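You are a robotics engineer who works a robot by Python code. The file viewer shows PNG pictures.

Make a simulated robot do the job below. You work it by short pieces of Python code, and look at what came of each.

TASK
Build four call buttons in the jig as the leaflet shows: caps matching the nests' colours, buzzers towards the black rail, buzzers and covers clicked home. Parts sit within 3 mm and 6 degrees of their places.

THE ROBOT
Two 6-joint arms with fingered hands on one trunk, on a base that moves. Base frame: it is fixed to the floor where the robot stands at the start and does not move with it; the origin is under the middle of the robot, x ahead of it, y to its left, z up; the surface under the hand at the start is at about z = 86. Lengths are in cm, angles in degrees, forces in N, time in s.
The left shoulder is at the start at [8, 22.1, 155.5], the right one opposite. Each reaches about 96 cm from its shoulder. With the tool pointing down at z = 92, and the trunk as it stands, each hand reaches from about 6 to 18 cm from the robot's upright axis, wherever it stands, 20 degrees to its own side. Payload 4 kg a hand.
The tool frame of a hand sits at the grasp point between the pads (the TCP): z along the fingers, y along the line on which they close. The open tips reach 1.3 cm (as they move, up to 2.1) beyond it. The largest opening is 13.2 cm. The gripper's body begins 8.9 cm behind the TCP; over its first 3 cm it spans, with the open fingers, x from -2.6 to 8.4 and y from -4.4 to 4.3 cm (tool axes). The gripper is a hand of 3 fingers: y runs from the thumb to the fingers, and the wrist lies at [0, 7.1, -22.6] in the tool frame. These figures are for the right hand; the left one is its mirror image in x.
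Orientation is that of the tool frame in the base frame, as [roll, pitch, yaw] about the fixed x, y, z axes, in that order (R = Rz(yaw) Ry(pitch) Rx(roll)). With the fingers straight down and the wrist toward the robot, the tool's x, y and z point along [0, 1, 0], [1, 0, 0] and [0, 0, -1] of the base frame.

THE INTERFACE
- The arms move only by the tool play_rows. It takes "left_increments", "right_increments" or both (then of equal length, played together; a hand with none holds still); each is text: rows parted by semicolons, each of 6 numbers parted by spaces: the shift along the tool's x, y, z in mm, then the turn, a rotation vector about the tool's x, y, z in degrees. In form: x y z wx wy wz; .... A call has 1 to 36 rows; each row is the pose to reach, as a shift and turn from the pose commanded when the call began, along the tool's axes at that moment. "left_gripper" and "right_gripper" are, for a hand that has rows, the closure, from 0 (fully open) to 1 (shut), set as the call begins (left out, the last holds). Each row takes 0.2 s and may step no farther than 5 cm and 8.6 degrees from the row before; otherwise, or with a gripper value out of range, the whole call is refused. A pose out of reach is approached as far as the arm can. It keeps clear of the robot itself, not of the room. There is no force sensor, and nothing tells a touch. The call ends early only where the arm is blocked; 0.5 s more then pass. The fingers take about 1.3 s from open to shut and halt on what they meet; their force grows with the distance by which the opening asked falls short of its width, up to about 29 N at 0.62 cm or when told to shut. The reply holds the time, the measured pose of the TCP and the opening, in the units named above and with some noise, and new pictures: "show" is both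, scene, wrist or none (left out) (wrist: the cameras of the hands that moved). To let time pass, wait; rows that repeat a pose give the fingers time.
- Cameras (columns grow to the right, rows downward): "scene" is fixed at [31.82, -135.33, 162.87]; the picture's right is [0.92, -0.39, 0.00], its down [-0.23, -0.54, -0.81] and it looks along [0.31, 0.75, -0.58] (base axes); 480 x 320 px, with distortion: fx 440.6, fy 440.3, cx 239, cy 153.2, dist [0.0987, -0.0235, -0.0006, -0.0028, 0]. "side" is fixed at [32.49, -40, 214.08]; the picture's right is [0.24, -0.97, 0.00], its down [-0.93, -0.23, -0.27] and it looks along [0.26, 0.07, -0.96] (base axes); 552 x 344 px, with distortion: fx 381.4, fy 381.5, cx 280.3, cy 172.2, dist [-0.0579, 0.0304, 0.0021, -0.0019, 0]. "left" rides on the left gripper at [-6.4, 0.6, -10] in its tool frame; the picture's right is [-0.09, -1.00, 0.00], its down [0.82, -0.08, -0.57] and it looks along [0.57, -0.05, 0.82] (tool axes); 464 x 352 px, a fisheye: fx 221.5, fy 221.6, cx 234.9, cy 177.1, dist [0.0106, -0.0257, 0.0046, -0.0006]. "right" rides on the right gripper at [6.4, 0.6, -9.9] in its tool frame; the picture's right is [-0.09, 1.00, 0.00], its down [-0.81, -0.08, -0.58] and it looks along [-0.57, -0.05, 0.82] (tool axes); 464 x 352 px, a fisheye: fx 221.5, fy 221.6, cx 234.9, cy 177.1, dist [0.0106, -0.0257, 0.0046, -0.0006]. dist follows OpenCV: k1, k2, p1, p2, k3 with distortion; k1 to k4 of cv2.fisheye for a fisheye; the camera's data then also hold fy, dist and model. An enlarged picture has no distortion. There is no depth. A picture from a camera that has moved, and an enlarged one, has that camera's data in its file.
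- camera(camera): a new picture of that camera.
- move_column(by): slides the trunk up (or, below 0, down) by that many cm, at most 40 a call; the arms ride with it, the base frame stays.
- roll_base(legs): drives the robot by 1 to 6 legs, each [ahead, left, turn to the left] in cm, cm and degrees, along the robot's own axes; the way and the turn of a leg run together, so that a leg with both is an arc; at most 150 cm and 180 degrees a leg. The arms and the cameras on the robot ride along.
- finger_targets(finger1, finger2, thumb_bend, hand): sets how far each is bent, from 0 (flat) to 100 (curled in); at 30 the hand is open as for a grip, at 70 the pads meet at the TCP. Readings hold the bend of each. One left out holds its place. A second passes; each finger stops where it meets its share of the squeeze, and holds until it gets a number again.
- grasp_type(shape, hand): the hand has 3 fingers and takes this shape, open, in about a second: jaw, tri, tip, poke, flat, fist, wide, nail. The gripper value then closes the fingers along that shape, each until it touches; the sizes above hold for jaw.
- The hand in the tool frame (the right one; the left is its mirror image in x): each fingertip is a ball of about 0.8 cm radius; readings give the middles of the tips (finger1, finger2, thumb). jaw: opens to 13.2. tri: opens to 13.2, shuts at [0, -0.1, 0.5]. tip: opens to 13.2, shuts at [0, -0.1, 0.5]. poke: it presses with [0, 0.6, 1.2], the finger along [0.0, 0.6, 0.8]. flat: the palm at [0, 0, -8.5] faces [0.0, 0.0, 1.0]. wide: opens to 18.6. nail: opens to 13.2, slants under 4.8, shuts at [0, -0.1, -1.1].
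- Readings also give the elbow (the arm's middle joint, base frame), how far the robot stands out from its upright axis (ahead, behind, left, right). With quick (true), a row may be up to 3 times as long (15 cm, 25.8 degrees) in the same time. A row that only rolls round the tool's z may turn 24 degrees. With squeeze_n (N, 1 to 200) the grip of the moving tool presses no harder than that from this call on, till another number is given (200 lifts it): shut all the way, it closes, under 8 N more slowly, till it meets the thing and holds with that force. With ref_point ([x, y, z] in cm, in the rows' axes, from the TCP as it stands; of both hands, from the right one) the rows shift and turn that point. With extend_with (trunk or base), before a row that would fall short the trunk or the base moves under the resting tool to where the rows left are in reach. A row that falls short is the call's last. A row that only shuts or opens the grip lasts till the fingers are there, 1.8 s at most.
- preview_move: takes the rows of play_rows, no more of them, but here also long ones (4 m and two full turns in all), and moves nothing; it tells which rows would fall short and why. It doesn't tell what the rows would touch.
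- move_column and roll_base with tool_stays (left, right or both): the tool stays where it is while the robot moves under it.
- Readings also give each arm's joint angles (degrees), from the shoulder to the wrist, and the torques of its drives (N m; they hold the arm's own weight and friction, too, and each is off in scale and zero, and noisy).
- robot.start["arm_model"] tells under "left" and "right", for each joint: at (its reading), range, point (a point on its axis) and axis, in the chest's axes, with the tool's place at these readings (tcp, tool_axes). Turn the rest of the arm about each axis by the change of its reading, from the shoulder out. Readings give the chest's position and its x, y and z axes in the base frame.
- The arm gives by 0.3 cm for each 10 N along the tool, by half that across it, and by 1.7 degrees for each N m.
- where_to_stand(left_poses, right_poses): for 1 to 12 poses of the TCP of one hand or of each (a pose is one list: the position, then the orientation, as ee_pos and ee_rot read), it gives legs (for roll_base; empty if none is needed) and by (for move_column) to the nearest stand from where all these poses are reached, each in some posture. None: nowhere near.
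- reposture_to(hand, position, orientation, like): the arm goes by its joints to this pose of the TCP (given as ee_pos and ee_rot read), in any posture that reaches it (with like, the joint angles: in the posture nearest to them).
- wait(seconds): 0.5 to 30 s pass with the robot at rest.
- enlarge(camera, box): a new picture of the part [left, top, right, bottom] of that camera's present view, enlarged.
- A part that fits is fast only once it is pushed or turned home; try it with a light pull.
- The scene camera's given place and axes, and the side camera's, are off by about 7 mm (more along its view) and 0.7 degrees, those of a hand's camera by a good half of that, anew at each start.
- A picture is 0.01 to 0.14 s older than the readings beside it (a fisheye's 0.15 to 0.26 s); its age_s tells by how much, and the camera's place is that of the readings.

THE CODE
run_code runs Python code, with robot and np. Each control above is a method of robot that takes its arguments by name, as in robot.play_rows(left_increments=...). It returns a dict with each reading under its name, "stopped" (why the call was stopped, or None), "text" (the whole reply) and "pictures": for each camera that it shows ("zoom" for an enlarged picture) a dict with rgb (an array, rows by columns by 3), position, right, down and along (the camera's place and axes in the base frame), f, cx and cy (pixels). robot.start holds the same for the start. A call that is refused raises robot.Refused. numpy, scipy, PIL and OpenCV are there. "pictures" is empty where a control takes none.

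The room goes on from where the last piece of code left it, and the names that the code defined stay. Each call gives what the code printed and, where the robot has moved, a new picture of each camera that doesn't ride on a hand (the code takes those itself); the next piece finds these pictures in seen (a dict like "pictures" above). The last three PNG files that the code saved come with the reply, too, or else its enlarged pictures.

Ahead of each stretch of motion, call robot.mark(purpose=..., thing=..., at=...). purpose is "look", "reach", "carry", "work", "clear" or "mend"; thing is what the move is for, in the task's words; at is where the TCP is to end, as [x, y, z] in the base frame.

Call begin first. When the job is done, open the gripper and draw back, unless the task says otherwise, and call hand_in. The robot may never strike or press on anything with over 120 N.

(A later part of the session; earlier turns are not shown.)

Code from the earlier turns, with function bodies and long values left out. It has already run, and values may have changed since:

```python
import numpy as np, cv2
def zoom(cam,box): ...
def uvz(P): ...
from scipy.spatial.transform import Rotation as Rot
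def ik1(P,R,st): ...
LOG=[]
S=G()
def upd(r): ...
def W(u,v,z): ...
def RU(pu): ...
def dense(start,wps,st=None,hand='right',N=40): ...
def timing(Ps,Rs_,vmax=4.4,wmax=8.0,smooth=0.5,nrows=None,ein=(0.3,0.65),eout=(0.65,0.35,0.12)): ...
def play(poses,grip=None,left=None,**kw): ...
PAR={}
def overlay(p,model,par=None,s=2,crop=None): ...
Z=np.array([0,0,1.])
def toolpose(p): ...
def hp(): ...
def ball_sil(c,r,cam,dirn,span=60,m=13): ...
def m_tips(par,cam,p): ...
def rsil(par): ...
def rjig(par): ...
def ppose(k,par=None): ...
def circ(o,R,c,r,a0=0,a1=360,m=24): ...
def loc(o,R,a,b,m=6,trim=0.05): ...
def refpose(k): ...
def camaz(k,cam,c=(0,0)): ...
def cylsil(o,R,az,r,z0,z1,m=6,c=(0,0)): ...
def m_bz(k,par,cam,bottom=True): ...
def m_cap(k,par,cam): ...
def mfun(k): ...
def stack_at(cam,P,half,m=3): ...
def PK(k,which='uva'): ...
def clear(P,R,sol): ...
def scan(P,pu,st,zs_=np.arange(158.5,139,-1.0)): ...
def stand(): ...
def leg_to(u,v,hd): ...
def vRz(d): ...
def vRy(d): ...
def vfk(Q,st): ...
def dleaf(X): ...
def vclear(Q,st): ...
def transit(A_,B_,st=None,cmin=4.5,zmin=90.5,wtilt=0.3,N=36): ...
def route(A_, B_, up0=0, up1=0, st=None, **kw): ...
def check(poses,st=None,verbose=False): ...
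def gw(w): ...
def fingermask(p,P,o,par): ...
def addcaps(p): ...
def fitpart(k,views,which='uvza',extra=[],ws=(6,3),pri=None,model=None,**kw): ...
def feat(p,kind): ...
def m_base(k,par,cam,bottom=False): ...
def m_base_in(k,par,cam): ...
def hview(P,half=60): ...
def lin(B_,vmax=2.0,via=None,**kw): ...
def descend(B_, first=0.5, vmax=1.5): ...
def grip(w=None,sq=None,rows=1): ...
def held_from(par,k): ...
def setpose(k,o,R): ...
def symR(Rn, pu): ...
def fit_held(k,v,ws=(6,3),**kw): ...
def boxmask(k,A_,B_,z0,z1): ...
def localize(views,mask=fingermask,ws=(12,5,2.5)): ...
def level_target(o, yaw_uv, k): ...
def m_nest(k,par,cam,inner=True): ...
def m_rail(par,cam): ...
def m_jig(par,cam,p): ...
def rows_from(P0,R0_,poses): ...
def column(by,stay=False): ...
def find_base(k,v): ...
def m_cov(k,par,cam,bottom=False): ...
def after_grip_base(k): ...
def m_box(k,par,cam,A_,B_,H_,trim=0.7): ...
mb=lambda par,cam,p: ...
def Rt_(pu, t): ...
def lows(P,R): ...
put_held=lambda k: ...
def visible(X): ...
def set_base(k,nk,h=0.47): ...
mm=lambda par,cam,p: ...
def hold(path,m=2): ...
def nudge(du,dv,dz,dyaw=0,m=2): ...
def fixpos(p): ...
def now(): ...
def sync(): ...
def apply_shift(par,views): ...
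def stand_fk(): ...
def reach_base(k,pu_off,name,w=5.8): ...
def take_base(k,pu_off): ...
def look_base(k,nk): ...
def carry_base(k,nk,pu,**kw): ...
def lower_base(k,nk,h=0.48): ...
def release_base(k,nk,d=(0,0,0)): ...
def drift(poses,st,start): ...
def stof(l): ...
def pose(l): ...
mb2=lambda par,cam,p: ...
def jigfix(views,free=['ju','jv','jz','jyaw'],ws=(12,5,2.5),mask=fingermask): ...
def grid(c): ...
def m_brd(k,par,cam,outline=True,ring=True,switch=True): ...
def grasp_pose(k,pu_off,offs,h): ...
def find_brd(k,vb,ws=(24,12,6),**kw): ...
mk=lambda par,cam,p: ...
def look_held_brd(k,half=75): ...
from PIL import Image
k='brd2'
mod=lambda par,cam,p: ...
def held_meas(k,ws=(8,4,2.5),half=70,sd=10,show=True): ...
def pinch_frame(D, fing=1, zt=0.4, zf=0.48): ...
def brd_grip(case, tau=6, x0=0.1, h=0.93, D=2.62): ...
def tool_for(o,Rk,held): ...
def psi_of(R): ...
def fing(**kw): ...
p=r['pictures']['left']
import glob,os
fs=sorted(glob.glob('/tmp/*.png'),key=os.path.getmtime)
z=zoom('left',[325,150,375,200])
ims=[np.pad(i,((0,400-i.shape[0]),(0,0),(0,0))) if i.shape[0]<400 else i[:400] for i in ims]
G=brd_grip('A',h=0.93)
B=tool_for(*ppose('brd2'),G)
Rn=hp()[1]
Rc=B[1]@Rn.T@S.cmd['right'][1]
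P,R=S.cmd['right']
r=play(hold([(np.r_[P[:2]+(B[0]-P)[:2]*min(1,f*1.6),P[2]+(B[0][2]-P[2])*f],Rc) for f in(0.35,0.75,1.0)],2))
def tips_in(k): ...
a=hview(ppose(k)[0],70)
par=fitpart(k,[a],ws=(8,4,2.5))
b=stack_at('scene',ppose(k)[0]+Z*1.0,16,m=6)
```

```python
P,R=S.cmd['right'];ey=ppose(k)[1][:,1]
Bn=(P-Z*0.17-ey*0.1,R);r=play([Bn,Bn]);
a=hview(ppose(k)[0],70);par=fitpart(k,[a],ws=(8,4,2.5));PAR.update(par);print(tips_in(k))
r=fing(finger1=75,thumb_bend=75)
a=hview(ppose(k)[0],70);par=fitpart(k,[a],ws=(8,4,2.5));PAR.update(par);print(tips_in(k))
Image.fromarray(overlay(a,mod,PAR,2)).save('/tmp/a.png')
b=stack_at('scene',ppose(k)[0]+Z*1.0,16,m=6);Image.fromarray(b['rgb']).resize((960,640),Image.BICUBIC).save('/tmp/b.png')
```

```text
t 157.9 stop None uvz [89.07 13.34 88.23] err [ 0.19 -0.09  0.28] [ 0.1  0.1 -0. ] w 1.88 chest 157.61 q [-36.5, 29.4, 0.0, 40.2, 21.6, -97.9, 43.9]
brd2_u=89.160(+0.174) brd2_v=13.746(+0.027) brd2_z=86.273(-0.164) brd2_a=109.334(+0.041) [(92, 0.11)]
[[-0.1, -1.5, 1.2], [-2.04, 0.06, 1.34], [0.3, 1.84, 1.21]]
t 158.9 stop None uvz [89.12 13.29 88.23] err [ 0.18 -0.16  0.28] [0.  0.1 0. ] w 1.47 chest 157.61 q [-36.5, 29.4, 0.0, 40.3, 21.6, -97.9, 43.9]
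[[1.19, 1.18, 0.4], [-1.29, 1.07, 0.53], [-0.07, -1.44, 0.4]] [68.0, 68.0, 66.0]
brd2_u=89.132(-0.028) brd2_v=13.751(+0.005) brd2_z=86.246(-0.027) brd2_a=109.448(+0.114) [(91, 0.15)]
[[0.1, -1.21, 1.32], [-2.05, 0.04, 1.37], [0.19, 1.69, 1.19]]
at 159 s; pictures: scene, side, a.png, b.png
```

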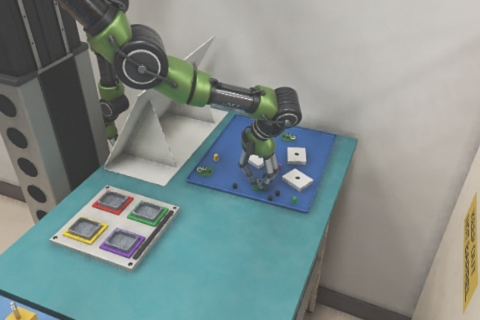

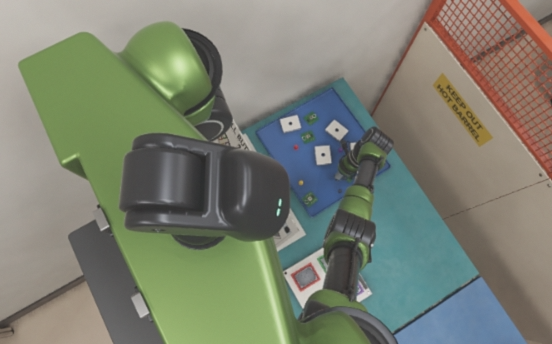

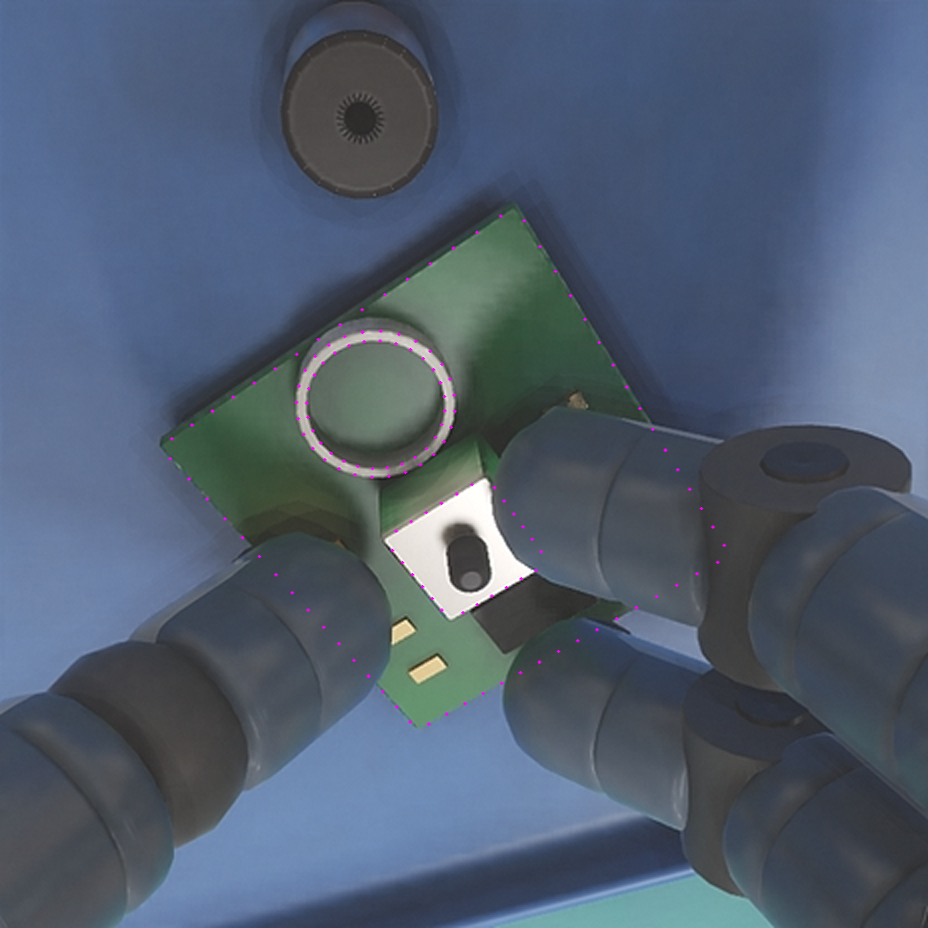

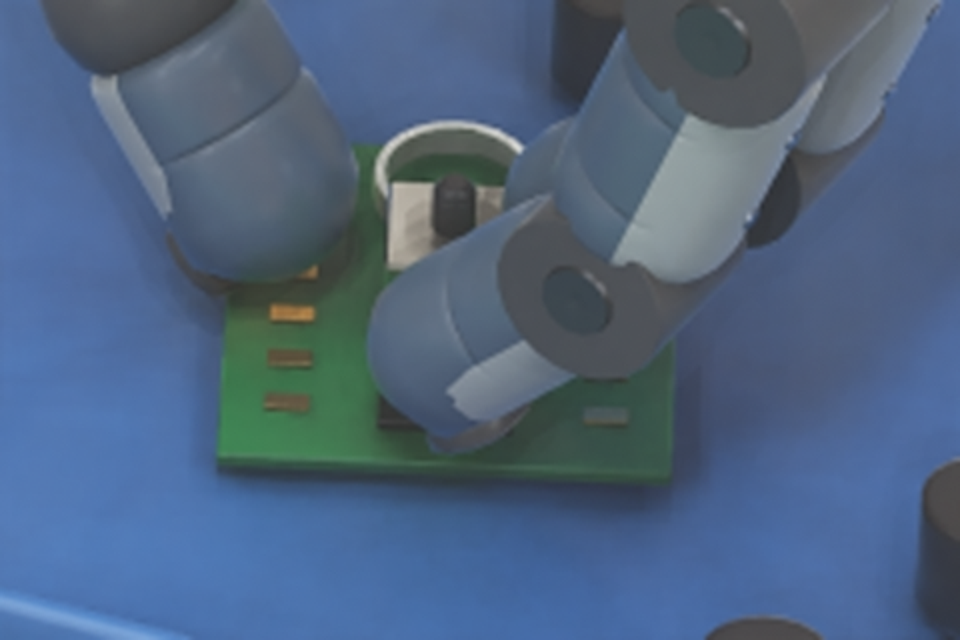

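```python
r=upd(robot.wait(seconds=1.0));print(r['right_fingertips'],r['right_bend'],r['right_width'],r['time_s'],r['right_joint torques'])
a=hview(ppose(k)[0],55);par=fitpart(k,[a],which=['u','v','z','a','rx','ry'],ws=(8,4,2.5),pri={k+'_rx':(0,5),k+'_ry':(0,5)});PAR.update(par);print(tips_in(k))
Image.fromarray(overlay(a,mod,PAR,2)).save('/tmp/a.png')
b=stack_at('scene',ppose(k)[0]+Z*1.0,14,m=8);Image.fromarray(b['rgb']).resize((960,640),Image.BICUBIC).save('/tmp/b.png')
for r_ in LOG[-9:]: print(r_['time_s'],r_['right_joint torques'])
```

```text
[[1.19, 1.18, 0.4], [-1.29, 1.07, 0.53], [-0.07, -1.44, 0.4]] [68.0, 68.0, 66.0] 1.47 159.9 [0.17, 12.61, -0.36, 4.02, -0.12, 0.45, -0.08]
brd2_u=89.152(+0.020) brd2_v=13.763(+0.012) brd2_z=86.275(+0.029) brd2_a=109.560(+0.112) brd2_rx=-0.653(-0.653) brd2_ry=-0.082(-0.082) [(95, 0.14)]
[[0.09, -1.2, 1.27], [-2.05, 0.05, 1.34], [0.19, 1.7, 1.18]]
149.0 [0.46, 15.76, -0.46, 5.98, 0.26, -0.45, 0.06]
150.3 [0.32, 15.84, -0.26, 5.97, 0.22, -0.36, 0.03]
150.8 [0.49, 15.98, -0.33, 5.98, 0.23, -0.36, 0.04]
153.3 [0.3, 15.95, -0.36, 5.95, 0.23, -0.33, 0.03]
155.8 [0.38, 15.86, -0.34, 5.91, 0.22, -0.38, 0.04]
156.9 [1.32, 13.33, -0.48, 4.68, -0.21, -0.01, 0.04]
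157.9 [1.57, 13.13, -0.54, 4.54, -0.45, 0.76, -0.1]
158.9 [0.2, 12.38, -0.25, 4.12, -0.19, 0.46, -0.02]
159.9 [0.17, 12.61, -0.36, 4.02, -0.12, 0.45, -0.08]
at 160 s; pictures: scene, side, a.png, b.png
```

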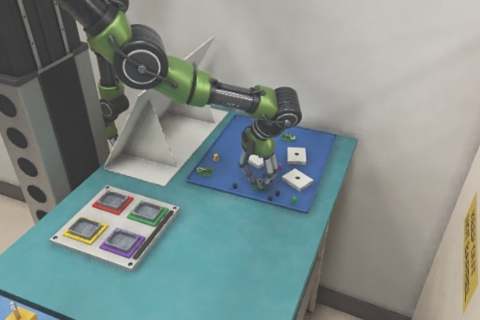

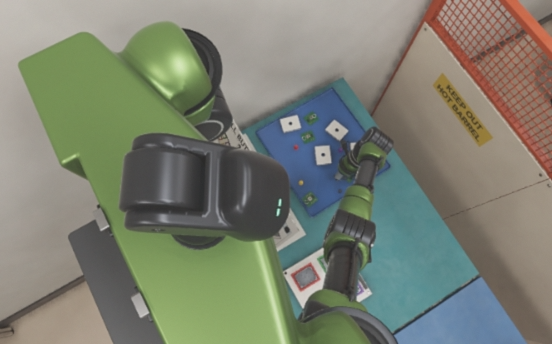

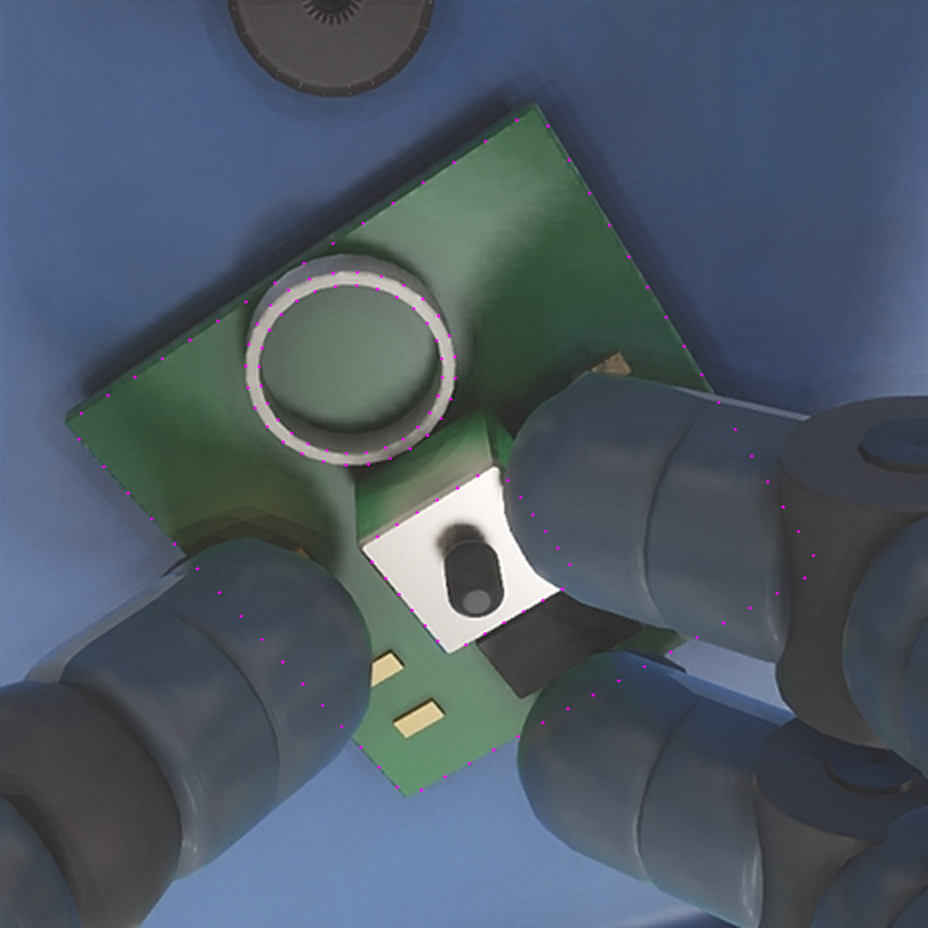

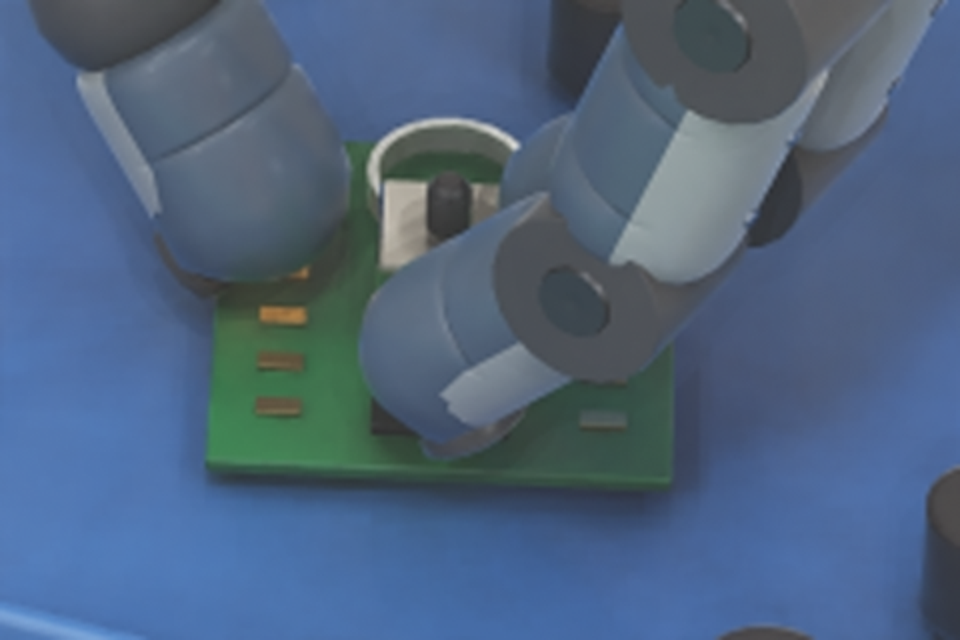

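```python
P,R=S.cmd['right'];Bn=(P+Z*0.33+ey*0.05,R);r=play([Bn]*5);print(r['right_fingertips'],r['right_bend'],r['right_joint torques'])
a=hview(ppose(k)[0],55);par=fitpart(k,[a],which=['u','v','z','a','rx','ry'],ws=(12,8,4,2.5),pri={k+'_rx':(0,5),k+'_ry':(0,5)});PAR.update(par);print(tips_in(k))
Image.fromarray(overlay(a,mod,PAR,2)).save('/tmp/a.png')
b=stack_at('scene',ppose(k)[0]+Z*1.0,14,m=8);Image.fromarray(b['rgb']).resize((960,640),Image.BICUBIC).save('/tmp/b.png')
```

```text
t 161.0 stop None uvz [89.01 13.26 88.28] err [ 0.14 -0.13  0.  ] [-0.1 -0.   0.1] w 1.48 chest 157.58 q [-36.6, 28.7, 0.0, 41.7, 21.5, -98.3, 44.3]
[[1.19, 1.18, 0.4], [-1.29, 1.07, 0.53], [-0.01, -1.68, 0.36]] [68.0, 68.0, 66.0] [0.21, 13.79, -0.54, 5.03, 0.13, -0.36, 0.08]
brd2_u=89.074(-0.078) brd2_v=13.766(+0.003) brd2_z=86.618(+0.344) brd2_a=109.413(-0.147) brd2_rx=-3.169(-2.515) brd2_ry=-0.245(-0.164) [(95, 0.16)]
[[0.06, -1.28, 1.21], [-2.08, -0.03, 1.34], [0.33, 1.81, 1.25]]
at 161 s; pictures: scene, side, a.png, b.png
```

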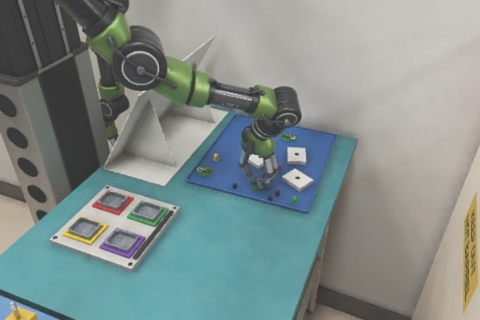

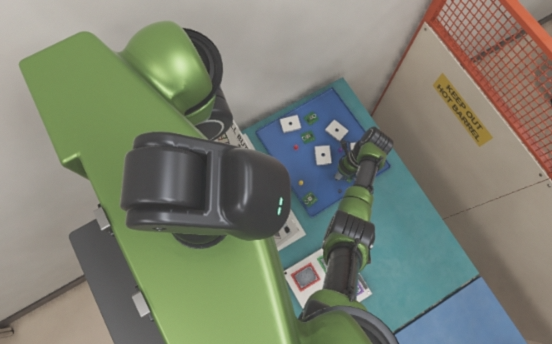

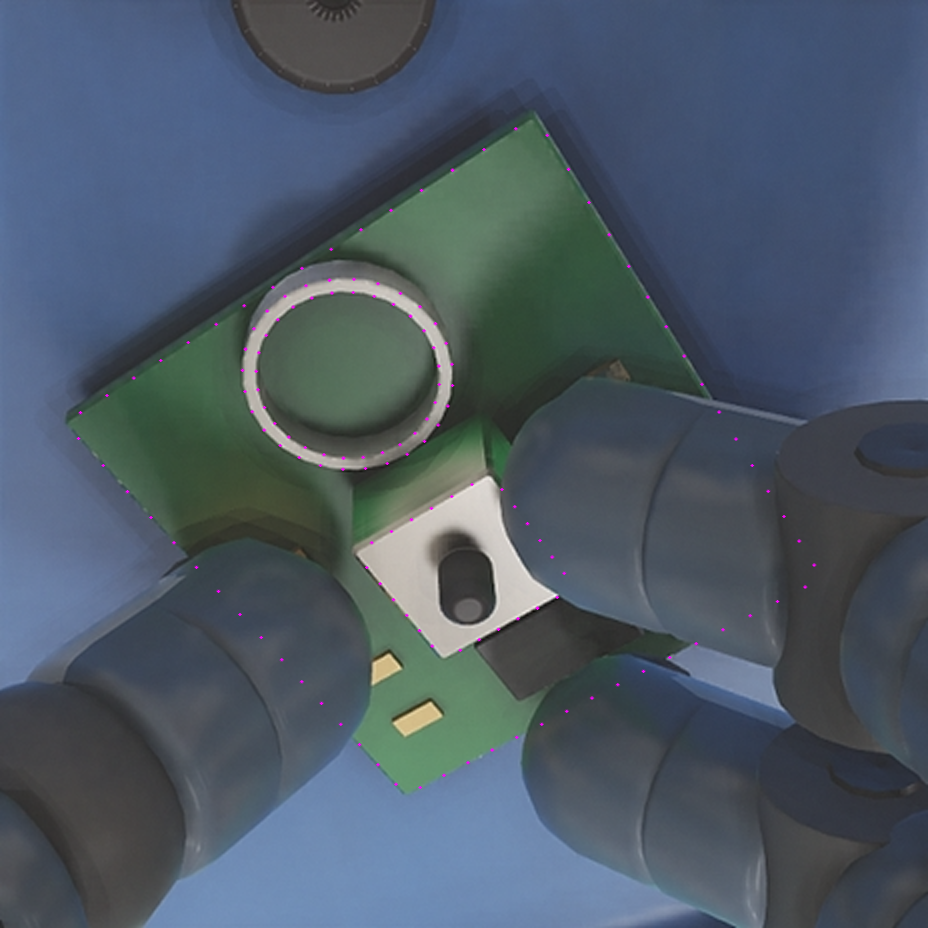

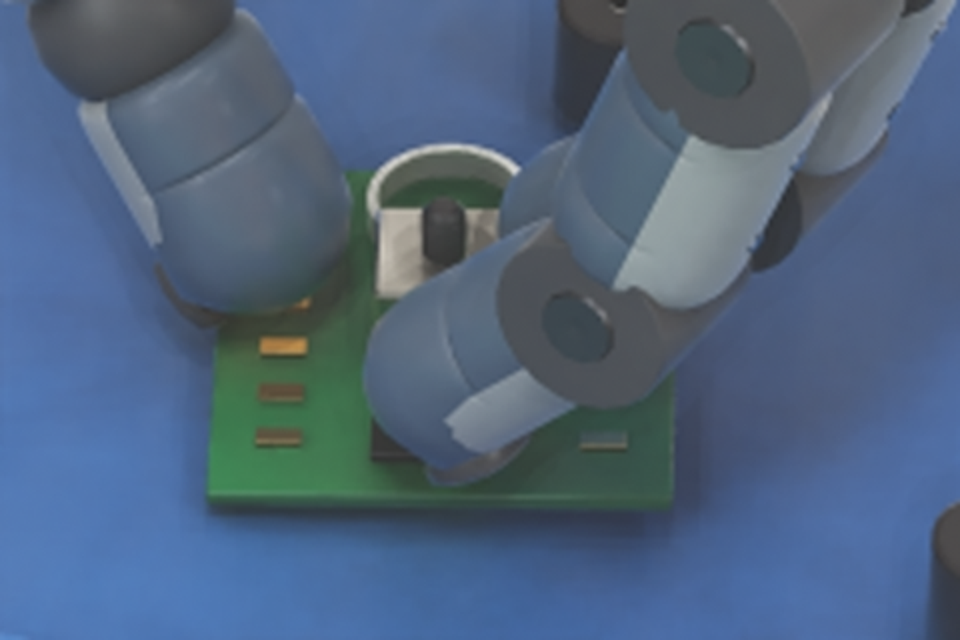

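```python
for r_ in LOG:
    if r_['time_s']>128: print(r_['time_s'],uvz(np.array(r_['right_ee_pos'])).round(2),r_['right_ee_rot'],r_['right_joint angles'],r_['right_joint torques'],r_['chest position'][2],r_['right_width'])
```

```text
130.0 [88.86 13.75 90.07] [179.7, 0.3, 42.8] [-35.0, 29.6, 0.0, 42.4, 23.0, -104.7, 36.0] [0.73, 16.31, -0.49, 5.87, 0.27, -0.44, 0.04] 157.45 4.64
131.5 [88.95 13.63 86.33] [179.7, 0.2, 42.8] [-34.8, 38.0, 0.0, 20.0, 22.1, -91.6, 30.4] [-0.18, 16.05, -0.5, 4.41, 0.11, -0.25, 0.02] 157.46 4.66
132.7 [88.96 13.62 86.33] [179.8, 0.3, 42.8] [-34.8, 38.5, 0.0, 19.0, 22.1, -91.3, 30.1] [0.65, 16.32, -0.51, 4.21, 0.05, -0.26, 0.0] 157.45 2.88
135.0 [89.39 13.44 89.21] [179.8, 0.3, 42.8] [-34.5, 31.4, 0.0, 37.9, 22.5, -102.3, 34.4] [0.38, 17.03, -0.51, 5.32, 0.26, -0.37, -0.01] 157.45 0.02
136.3 [88.93 13.84 87.5 ] [-180.0, -0.2, 43.4] [-35.1, 34.5, 0.0, 29.0, 22.5, -97.1, 32.0] [0.5, 17.35, -0.46, 5.09, 0.2, -0.35, 0.0] 157.45 3.77
137.6 [88.96 13.77 86.35] [180.0, -0.1, 43.3] [-34.8, 39.9, 0.0, 16.1, 22.2, -90.2, 29.0] [0.14, 17.98, -0.39, 4.47, 0.24, -0.34, -0.01] 157.45 3.78
139.3 [88.79 13.71 86.41] [-179.9, -0.1, 43.3] [-34.8, 39.9, 0.0, 16.3, 22.3, -90.4, 29.0] [0.65, 16.79, -0.44, 4.76, 0.06, 0.14, 0.02] 157.47 1.37
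140.5 [88.88 13.82 87.95] [180.0, -0.1, 43.3] [-34.8, 33.6, 0.0, 31.2, 22.5, -98.3, 32.4] [0.45, 16.51, -0.27, 5.76, 0.26, -0.51, 0.07] 157.45 0.5
142.5 [88.89 13.83 87.95] [180.0, -0.1, 43.3] [-34.8, 33.7, 0.0, 31.2, 22.5, -98.3, 32.4] [0.26, 16.84, -0.43, 5.32, 0.26, -0.43, -0.02] 157.45 0.42
143.3 [88.89 13.83 87.94] [-179.9, -0.1, 43.3] [-34.8, 33.7, 0.0, 31.2, 22.5, -98.3, 32.4] [0.44, 17.0, -0.37, 5.54, 0.26, -0.45, 0.05] 157.45 0.31
144.8 [88.89 13.83 87.94] [180.0, -0.1, 43.3] [-34.8, 33.7, 0.0, 31.2, 22.5, -98.3, 32.4] [0.37, 16.8, -0.4, 5.48, 0.22, -0.42, 0.0] 157.45 0.39
145.9 [88.98 13.75 86.82] [180.0, -0.2, 43.4] [-34.8, 37.1, 0.0, 22.5, 22.3, -93.4, 30.3] [0.95, 16.21, -0.37, 4.22, -0.04, -0.11, -0.03] 157.46 0.52
147.8 [88.84 13.72 86.93] [180.0, -0.1, 43.3] [-34.8, 36.0, 0.0, 25.1, 22.3, -94.8, 30.9] [0.38, 16.81, -0.53, 5.55, 0.25, -0.49, 0.01] 157.46 2.57
149.0 [88.83 13.3  89.02] [175.7, 4.5, 35.8] [-36.4, 28.3, 0.0, 43.4, 22.0, -100.4, 44.8] [0.46, 15.76, -0.46, 5.98, 0.26, -0.45, 0.06] 157.45 2.57
150.3 [88.85 13.31 89.04] [175.7, 4.4, 35.8] [-36.4, 28.3, 0.0, 43.5, 22.0, -100.4, 44.8] [0.32, 15.84, -0.26, 5.97, 0.22, -0.36, 0.03] 157.45 1.75
150.8 [88.85 13.31 89.04] [175.7, 4.4, 35.8] [-36.4, 28.3, 0.0, 43.5, 22.0, -100.4, 44.8] [0.49, 15.98, -0.33, 5.98, 0.23, -0.36, 0.04] 157.45 1.27
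153.3 [88.85 13.3  89.04] [175.7, 4.4, 35.8] [-36.4, 28.3, 0.0, 43.5, 22.0, -100.4, 44.8] [0.3, 15.95, -0.36, 5.95, 0.23, -0.33, 0.03] 157.45 1.31
155.8 [88.85 13.3  89.04] [175.7, 4.4, 35.8] [-36.4, 28.3, 0.0, 43.5, 22.0, -100.4, 44.8] [0.38, 15.86, -0.34, 5.91, 0.22, -0.38, 0.04] 157.45 2.03
156.9 [89.02 13.35 88.23] [175.1, 4.6, 35.9] [-36.6, 29.3, 0.0, 40.4, 21.5, -98.0, 44.2] [1.32, 13.33, -0.48, 4.68, -0.21, -0.01, 0.04] 157.61 1.88
157.9 [89.07 13.34 88.23] [175.2, 4.3, 35.8] [-36.5, 29.4, 0.0, 40.2, 21.6, -97.9, 43.9] [1.57, 13.13, -0.54, 4.54, -0.45, 0.76, -0.1] 157.61 1.88
158.9 [89.12 13.29 88.23] [175.1, 4.3, 35.8] [-36.5, 29.4, 0.0, 40.3, 21.6, -97.9, 43.9] [0.2, 12.38, -0.25, 4.12, -0.19, 0.46, -0.02] 157.61 1.47
159.9 [89.11 13.29 88.23] [175.1, 4.3, 35.8] [-36.5, 29.4, 0.0, 40.3, 21.5, -97.9, 43.9] [0.17, 12.61, -0.36, 4.02, -0.12, 0.45, -0.08] 157.61 1.47
161.0 [89.01 13.26 88.28] [174.9, 4.3, 35.9] [-36.6, 28.7, 0.0, 41.7, 21.5, -98.3, 44.3] [0.21, 13.79, -0.54, 5.03, 0.13, -0.36, 0.08] 157.58 1.48
at 161 s; pictures: none, as the robot has not moved
```

```python
S.st=(*S.st[:3],157.58)
Pt=W(89.0,13.75,86.3)
print(np.arange(158.5,139,-1.0))
for pu in (19.5,-160.5): print(pu,scan(Pt,pu,S.st))
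for z in (157.6,156,155,154): 
    s=ik1(Pt,RU(19.5),(*S.st[:3],z));print(z,None if s is None else s[0].round(0))
for nm,(u,v) in dict(bz1=(89.47,17.95),bz2=(94.9,12.38),bz3=(93.89,9.64),bz4=(83.62,10.53),purple=(91.67,22.94),cov4=(98.06,19.6)).items():
    print(nm,(RU(19.5).T@(W(u,v,86.3)-Pt)).round(1))
```

```text
[158.5 157.5 156.5 155.5 154.5 153.5 152.5 151.5 150.5 149.5 148.5 147.5
 146.5 145.5 144.5 143.5 142.5 141.5 140.5 139.5]
19.5    r    r    r  9.9  9.9  8.7  7.7    j    j    j    j    j    j    j    j    j    j    j    j    j
-160.5  4.0  3.9  3.8  3.8  3.9  4.0  4.1  4.3  4.5  4.8  4.9  5.2  5.4  5.6  5.9  6.1  6.3  6.6  6.8  7.1
157.6 None
156 None
155 [ -37.   37.    0.   27.   12. -102.   16.]
154 [ -37.   34.    0.   34.   12. -106.   17.]
bz1 [3.8 1.8 0. ]
bz2 [-3.3  5.1  0. ]
bz3 [-5.5  3.2  0. ]
bz4 [-1.2 -6.1  0. ]
purple [7.8 5.6 0. ]
cov4 [ 2.5 10.5  0. ]
at 161 s; pictures: none, as the robot has not moved
```

```python
PAR['brd2_rx']=PAR['brd2_ry']=0
P,R=S.cmd['right'];o,_=ppose(k)
Rg=RU(PAR['brd2_a']-90);Pg=np.r_[o[:2],89.95]-Rg@np.array([0.1,0.0,0])
robot.mark(purpose='mend',thing='board',at=[float(Pg[0]),float(Pg[1]),86.2])
path=[(P+Z*0.25,R),(P+Z*0.6,R)]+timing(*dense((P+Z*0.6,R),[(Pg,Rg)]),vmax=1.5,ein=(0.6,),eout=(0.6,0.25))
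check(path)
r=play(path,grip=gw(3.5),squeeze_n=12);print(r['right_fingertips'],r['right_bend'])
b=stack_at('scene',o+Z*1.5,22,m=3);Image.fromarray(b['rgb']).resize((960,640),Image.BICUBIC).save('/tmp/b.png')
a=hview(ppose(k)[0],75);par=fitpart(k,[a],ws=(20,14,8,4,2.5));PAR.update(par);print(tips_in(k))
Image.fromarray(overlay(a,mod,PAR,2)).save('/tmp/a.png')
```

```text
8 rows; leaflet 9.5 wall 25.0 self 18.5 jmargin 8.6 J4min 34 low 86.0 tilt 7 dq 6
t 163.2 stop None uvz [89.32 13.74 89.93] err [ 0.19 -0.1  -0.02] [-0.3  0.1 -0. ] w 3.51 chest 157.58 q [-37.1, 34.6, 0.0, 33.5, 11.7, -106.4, 17.2]
[[1.23, 2.65, -1.07], [-1.2, 2.48, -0.94], [0.05, -2.69, -1.2]] [64.0, 64.0, 48.0]
brd2_u=88.711(-0.363) brd2_v=13.767(+0.001) brd2_z=86.610(-0.008) brd2_a=110.176(+0.763) [(130, 0.07)]
[[0.97, -3.01, 4.4], [-1.45, -2.8, 4.28], [-0.13, 2.35, 4.54]]
at 163 s; pictures: scene, side, b.png, a.png
```

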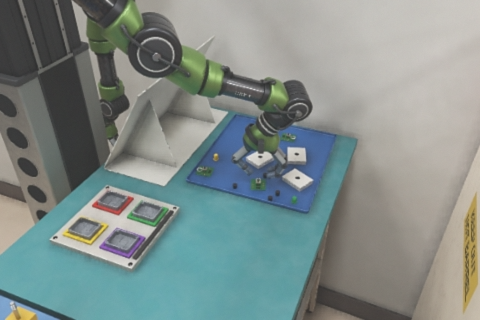

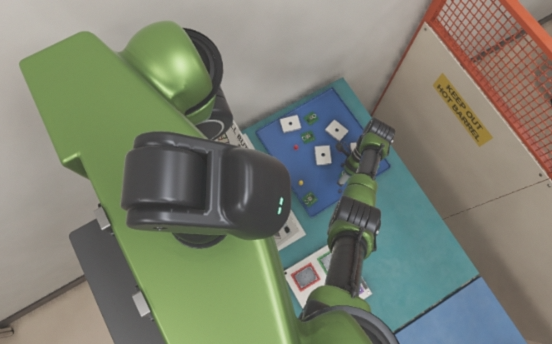

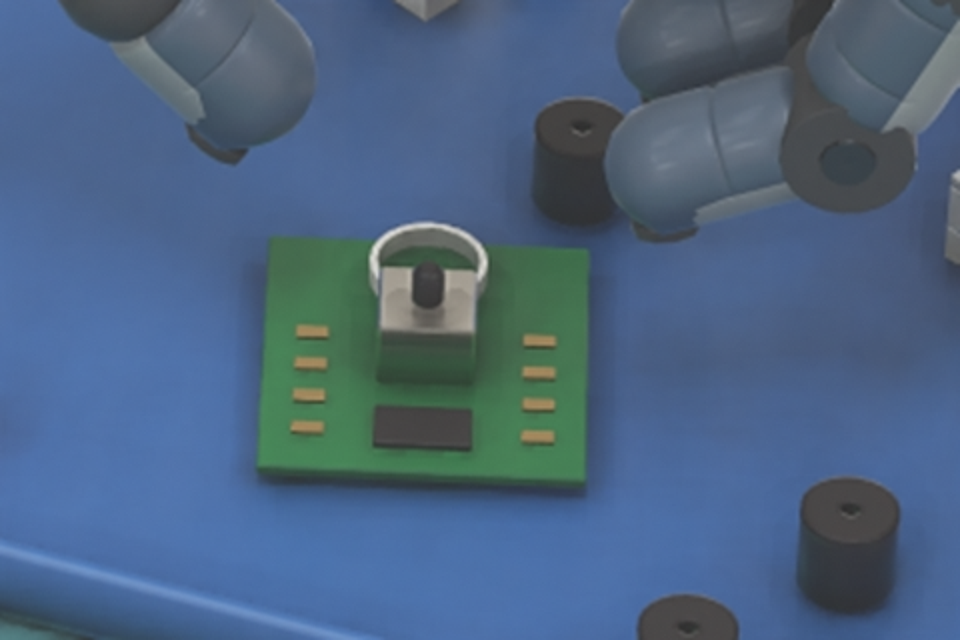

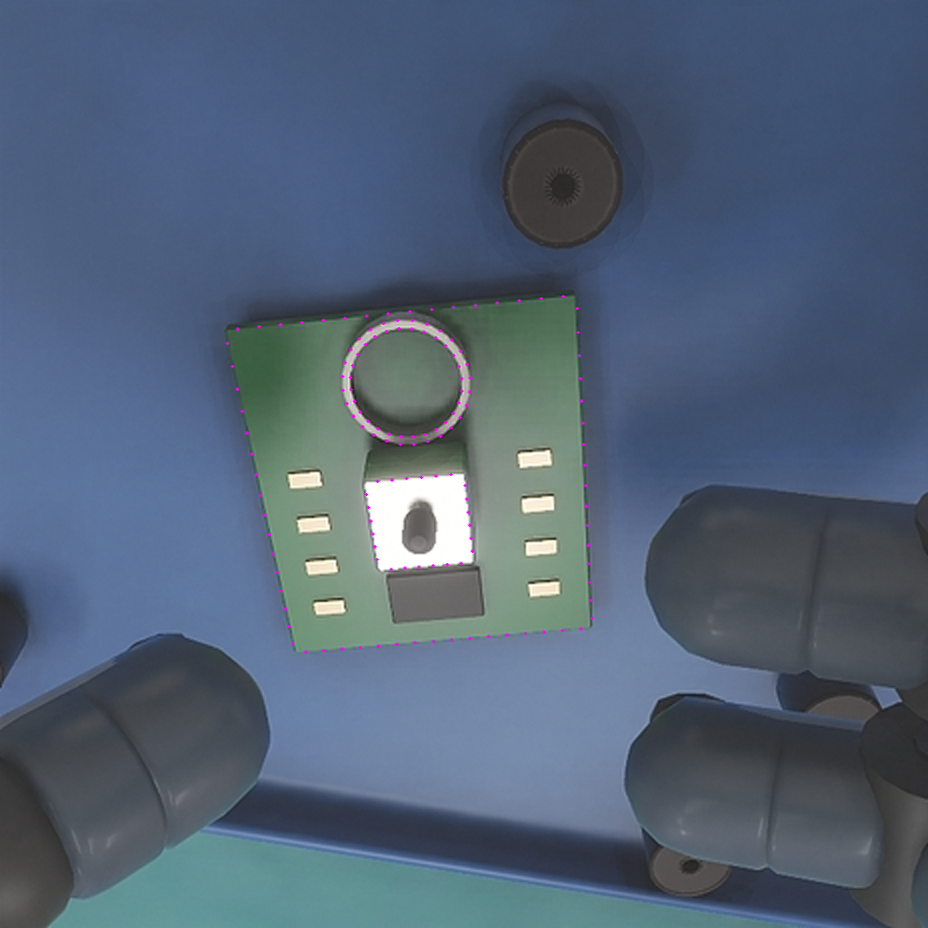

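```python
r=column(-3.0)
a=hview(ppose(k)[0],75);par=fitpart(k,[a],ws=(14,8,4,2.5));PAR.update(par);print(tips_in(k),S.r['right_joint torques'])
o,Rk=ppose(k);P,Rn=now()
Rg=RU(PAR[k+'_a']-90);Pg=o-Rg@np.array([-0.1,-0.27,0])-Z*0.47;Rc=Rg@Rn.T@S.cmd['right'][1]
print(uvz(Pg),uvz(P),np.degrees(Rot.from_matrix(Rg@Rn.T).as_rotvec()))
path=[(np.r_[Pg[:2],P[2]-0.1],Rc),(np.r_[Pg[:2],(P[2]+Pg[2])/2-0.1],Rc),(Pg,Rc),(Pg,Rc)]
check(path)
r=play(path);print(r['right_joint torques'])
a=hview(ppose(k)[0],70);par=fitpart(k,[a],ws=(14,8,4,2.5));PAR.update(par);print(tips_in(k),held_from(par,k)[0])
Image.fromarray(overlay(a,mod,PAR,2)).save('/tmp/a.png')
b=stack_at('scene',o+Z*0.8,20,m=5);Image.fromarray(b['rgb']).resize((960,640),Image.BICUBIC).save('/tmp/b.png')
```

```text
t 164.3 stop None uvz [89.22 13.73 87.  ] err [ 0.12 -0.03  0.05] [-0.3  0.1  0.1] w 3.52 chest 154.47 q [-37.1, 34.5, 0.0, 33.6, 11.6, -106.4, 17.2]
brd2_u=88.716(+0.005) brd2_v=13.773(+0.006) brd2_z=86.517(-0.093) brd2_a=109.787(-0.389) [(124, 0.09)]
[[0.99, -2.99, 1.49], [-1.44, -2.81, 1.38], [-0.15, 2.35, 1.63]] [0.4, 17.53, -0.42, 5.43, 0.07, -0.4, 0.0]
[88.93574433 13.95831306 86.04737534] [89.10711111 13.67121574 86.95      ] [ 0.29237041 -0.17557989  0.35644926]
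4 rows; leaflet 9.7 wall 25.3 self 19.7 jmargin 9.0 J4min 28 low 83.6 tilt 0 dq 3
t 165.4 stop None uvz [89.11 14.11 86.13] err [ 0.23 -0.02  0.08] [0.1 0.2 0.1] w 3.54 chest 154.48 q [-37.4, 36.8, 0.0, 27.8, 11.7, -103.1, 16.0]
[1.06, 16.22, -0.26, 4.85, -0.11, -0.08, 0.02]
brd2_u=88.783(+0.067) brd2_v=13.733(-0.039) brd2_z=86.413(-0.105) brd2_a=109.865(+0.078) [(113, 0.11)]
[[1.39, -2.87, 0.7], [-1.04, -2.71, 0.56], [0.1, 2.38, 0.94]] [-0.15754921 -0.22204603 -0.36497443]
at 165 s; pictures: scene, side, a.png, b.png
```

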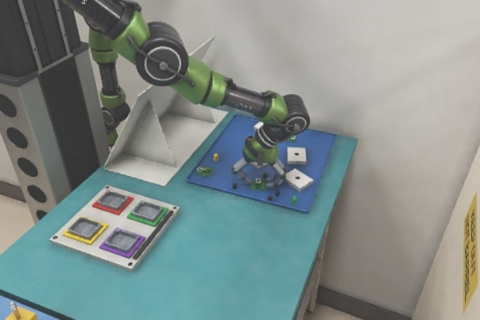

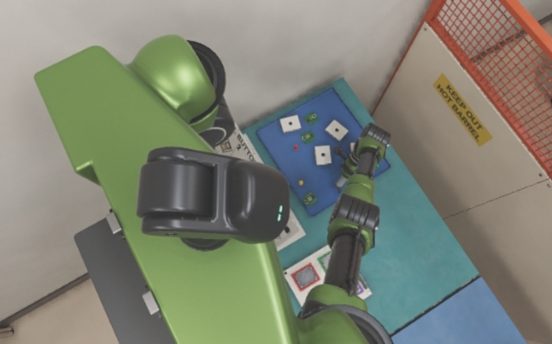

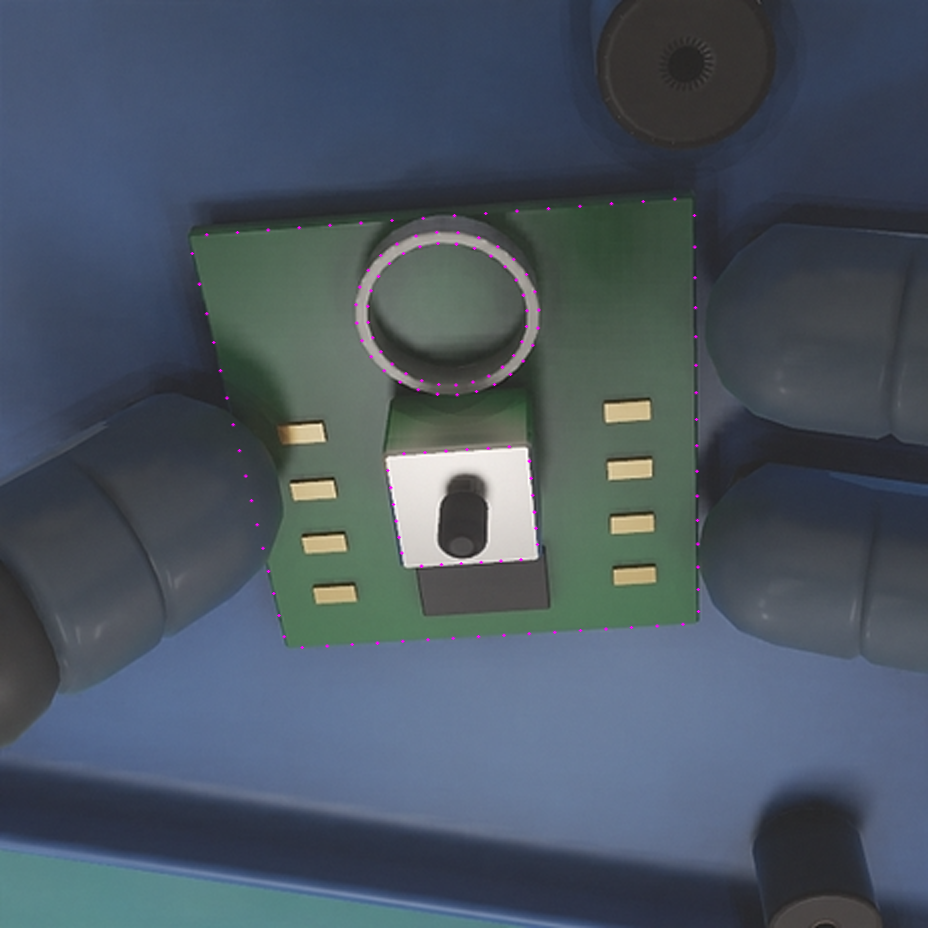

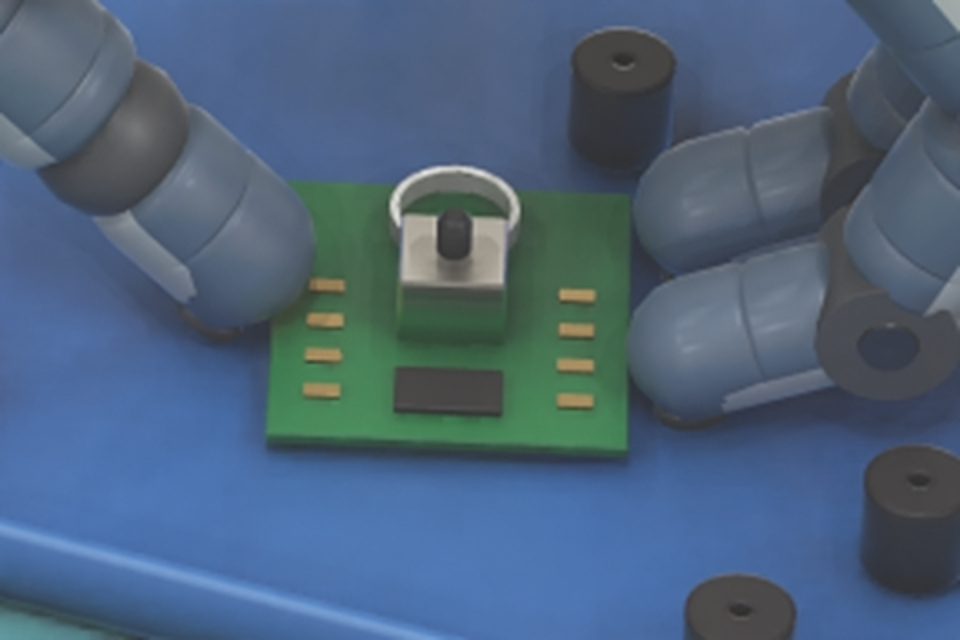

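```python
r=grip();print(r['right_joint torques'],r['right_bend'])
a=hview(ppose(k)[0],70);par=fitpart(k,[a],which=['u','v','z','a','rx','ry'],ws=(20,14,8,4,2.5),pri={k+'_rx':(0,10),k+'_ry':(0,10)});PAR.update(par);print(tips_in(k),held_from(par,k)[0])
Image.fromarray(overlay(a,mod,PAR,2)).save('/tmp/a.png')
b=stack_at('scene',o+Z*0.8,20,m=5);Image.fromarray(b['rgb']).resize((960,640),Image.BICUBIC).save('/tmp/b.png')
```

```text
t 166.5 stop None uvz [89.14 14.16 86.32] err [ 0.29 -0.01  0.27] [0.1 0.2 0.1] w 2.96 chest 154.48 q [-37.3, 36.9, 0.0, 27.8, 11.7, -103.2, 16.0]
tips [[1.13, 2.14, -1.15], [-1.25, 2.13, -1.1], [-0.03, -2.46, -1.32]]
[0.38, 15.03, -0.49, 4.32, -0.03, -0.21, 0.02] [67.0, 68.0, 48.0]
brd2_u=88.638(-0.145) brd2_v=13.703(-0.030) brd2_z=86.399(-0.014) brd2_a=109.568(-0.297) brd2_rx=-0.266(-0.266) brd2_ry=-0.142(-0.142) [(105, 0.11)]
[[1.28, -2.51, 0.78], [-1.1, -2.51, 0.73], [0.1, 2.08, 0.99]] [-0.13751877 -0.36827057 -0.35051668]
at 166 s; pictures: scene, side, a.png, b.png
```

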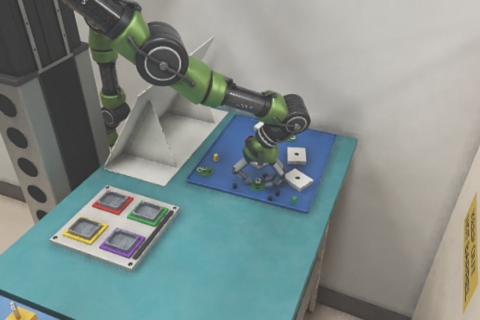

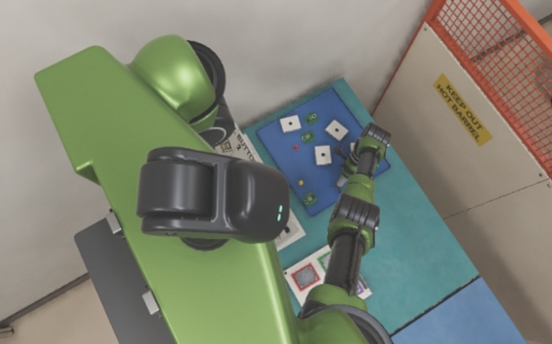

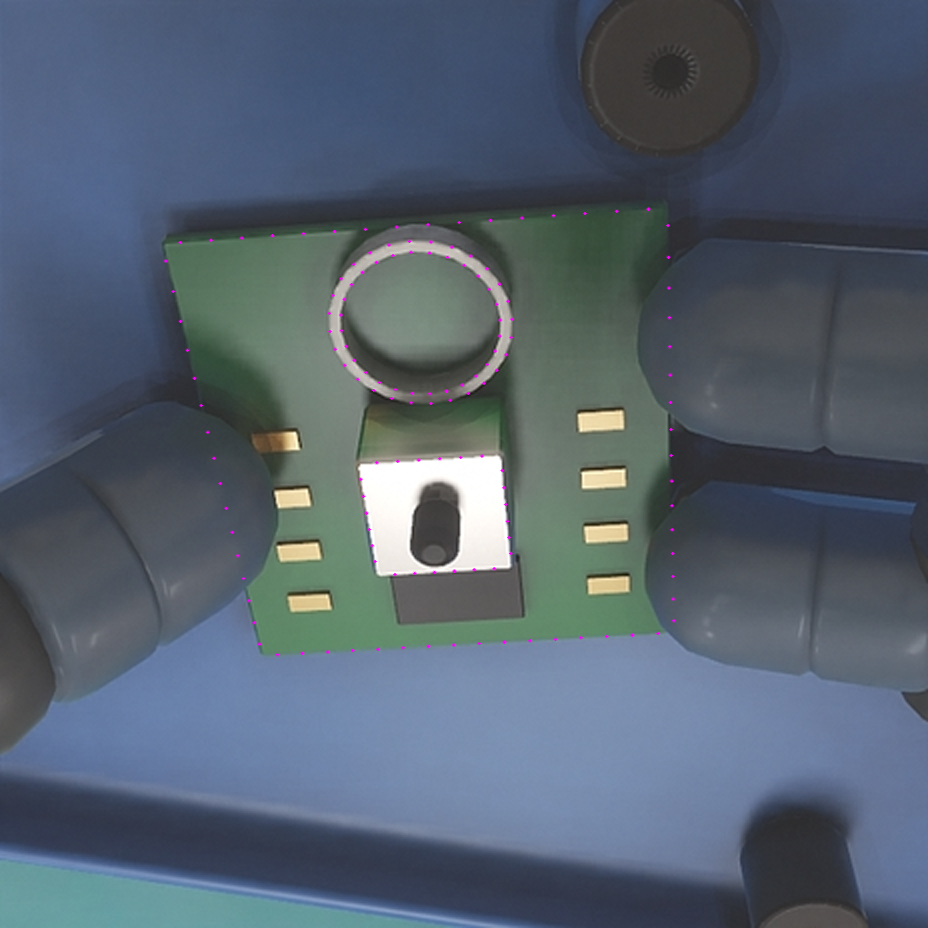

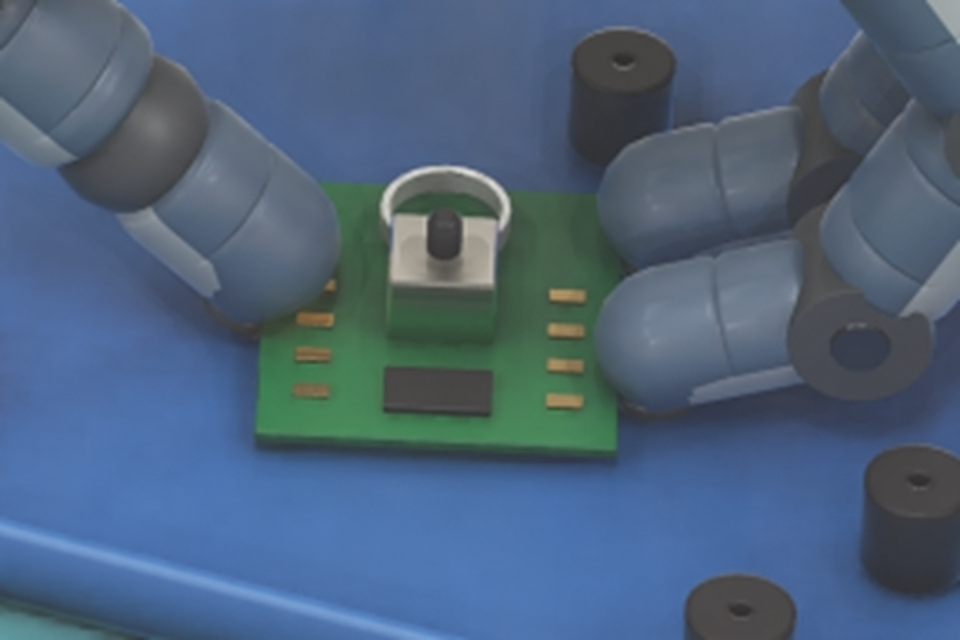

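```python
S.held=held_from(PAR,k);P,R=S.cmd['right']
robot.mark(purpose='carry',thing='board',at=list(map(float,P+Z*1.7)))
r=play(hold([(P+Z*d,R) for d in(0.8,1.6)],2));print(r['right_fingertips'],r['right_bend'])
b=stack_at('scene',o+Z*1.0,20,m=5);Image.fromarray(b['rgb']).resize((960,640),Image.BICUBIC).save('/tmp/b.png')
a=held_meas(k,ws=(20,14,8,4,2.5))
```

```text
t 167.9 stop None uvz [89.03 14.06 87.56] err [ 0.14  0.   -0.09] [-0.1  0.2  0.1] w 0.29 chest 154.48 q [-37.4, 33.5, 0.0, 36.6, 12.0, -108.3, 17.2]
[[1.2, 0.92, -1.12], [-1.11, 0.78, -1.14], [0.0, -1.11, -1.24]] [74.0, 75.0, 56.0]
brd2_u=88.039(-0.598) brd2_v=14.723(+1.020) brd2_z=89.315(+1.317) brd2_a=91.543(-18.042) brd2_rx=13.599(+13.975) brd2_ry=-9.416(-9.308) [(11, 0.46)]
held [ 1.027 -0.585 -1.665] change [ 1.165 -0.216 -1.314] [12.29 11.53 17.88]
balls in part [[0.57, -1.47, -0.31], [-1.62, -2.01, 0.21], [-1.2, 0.09, -0.26]]
at 168 s; pictures: scene, side, b.png, a.png
```

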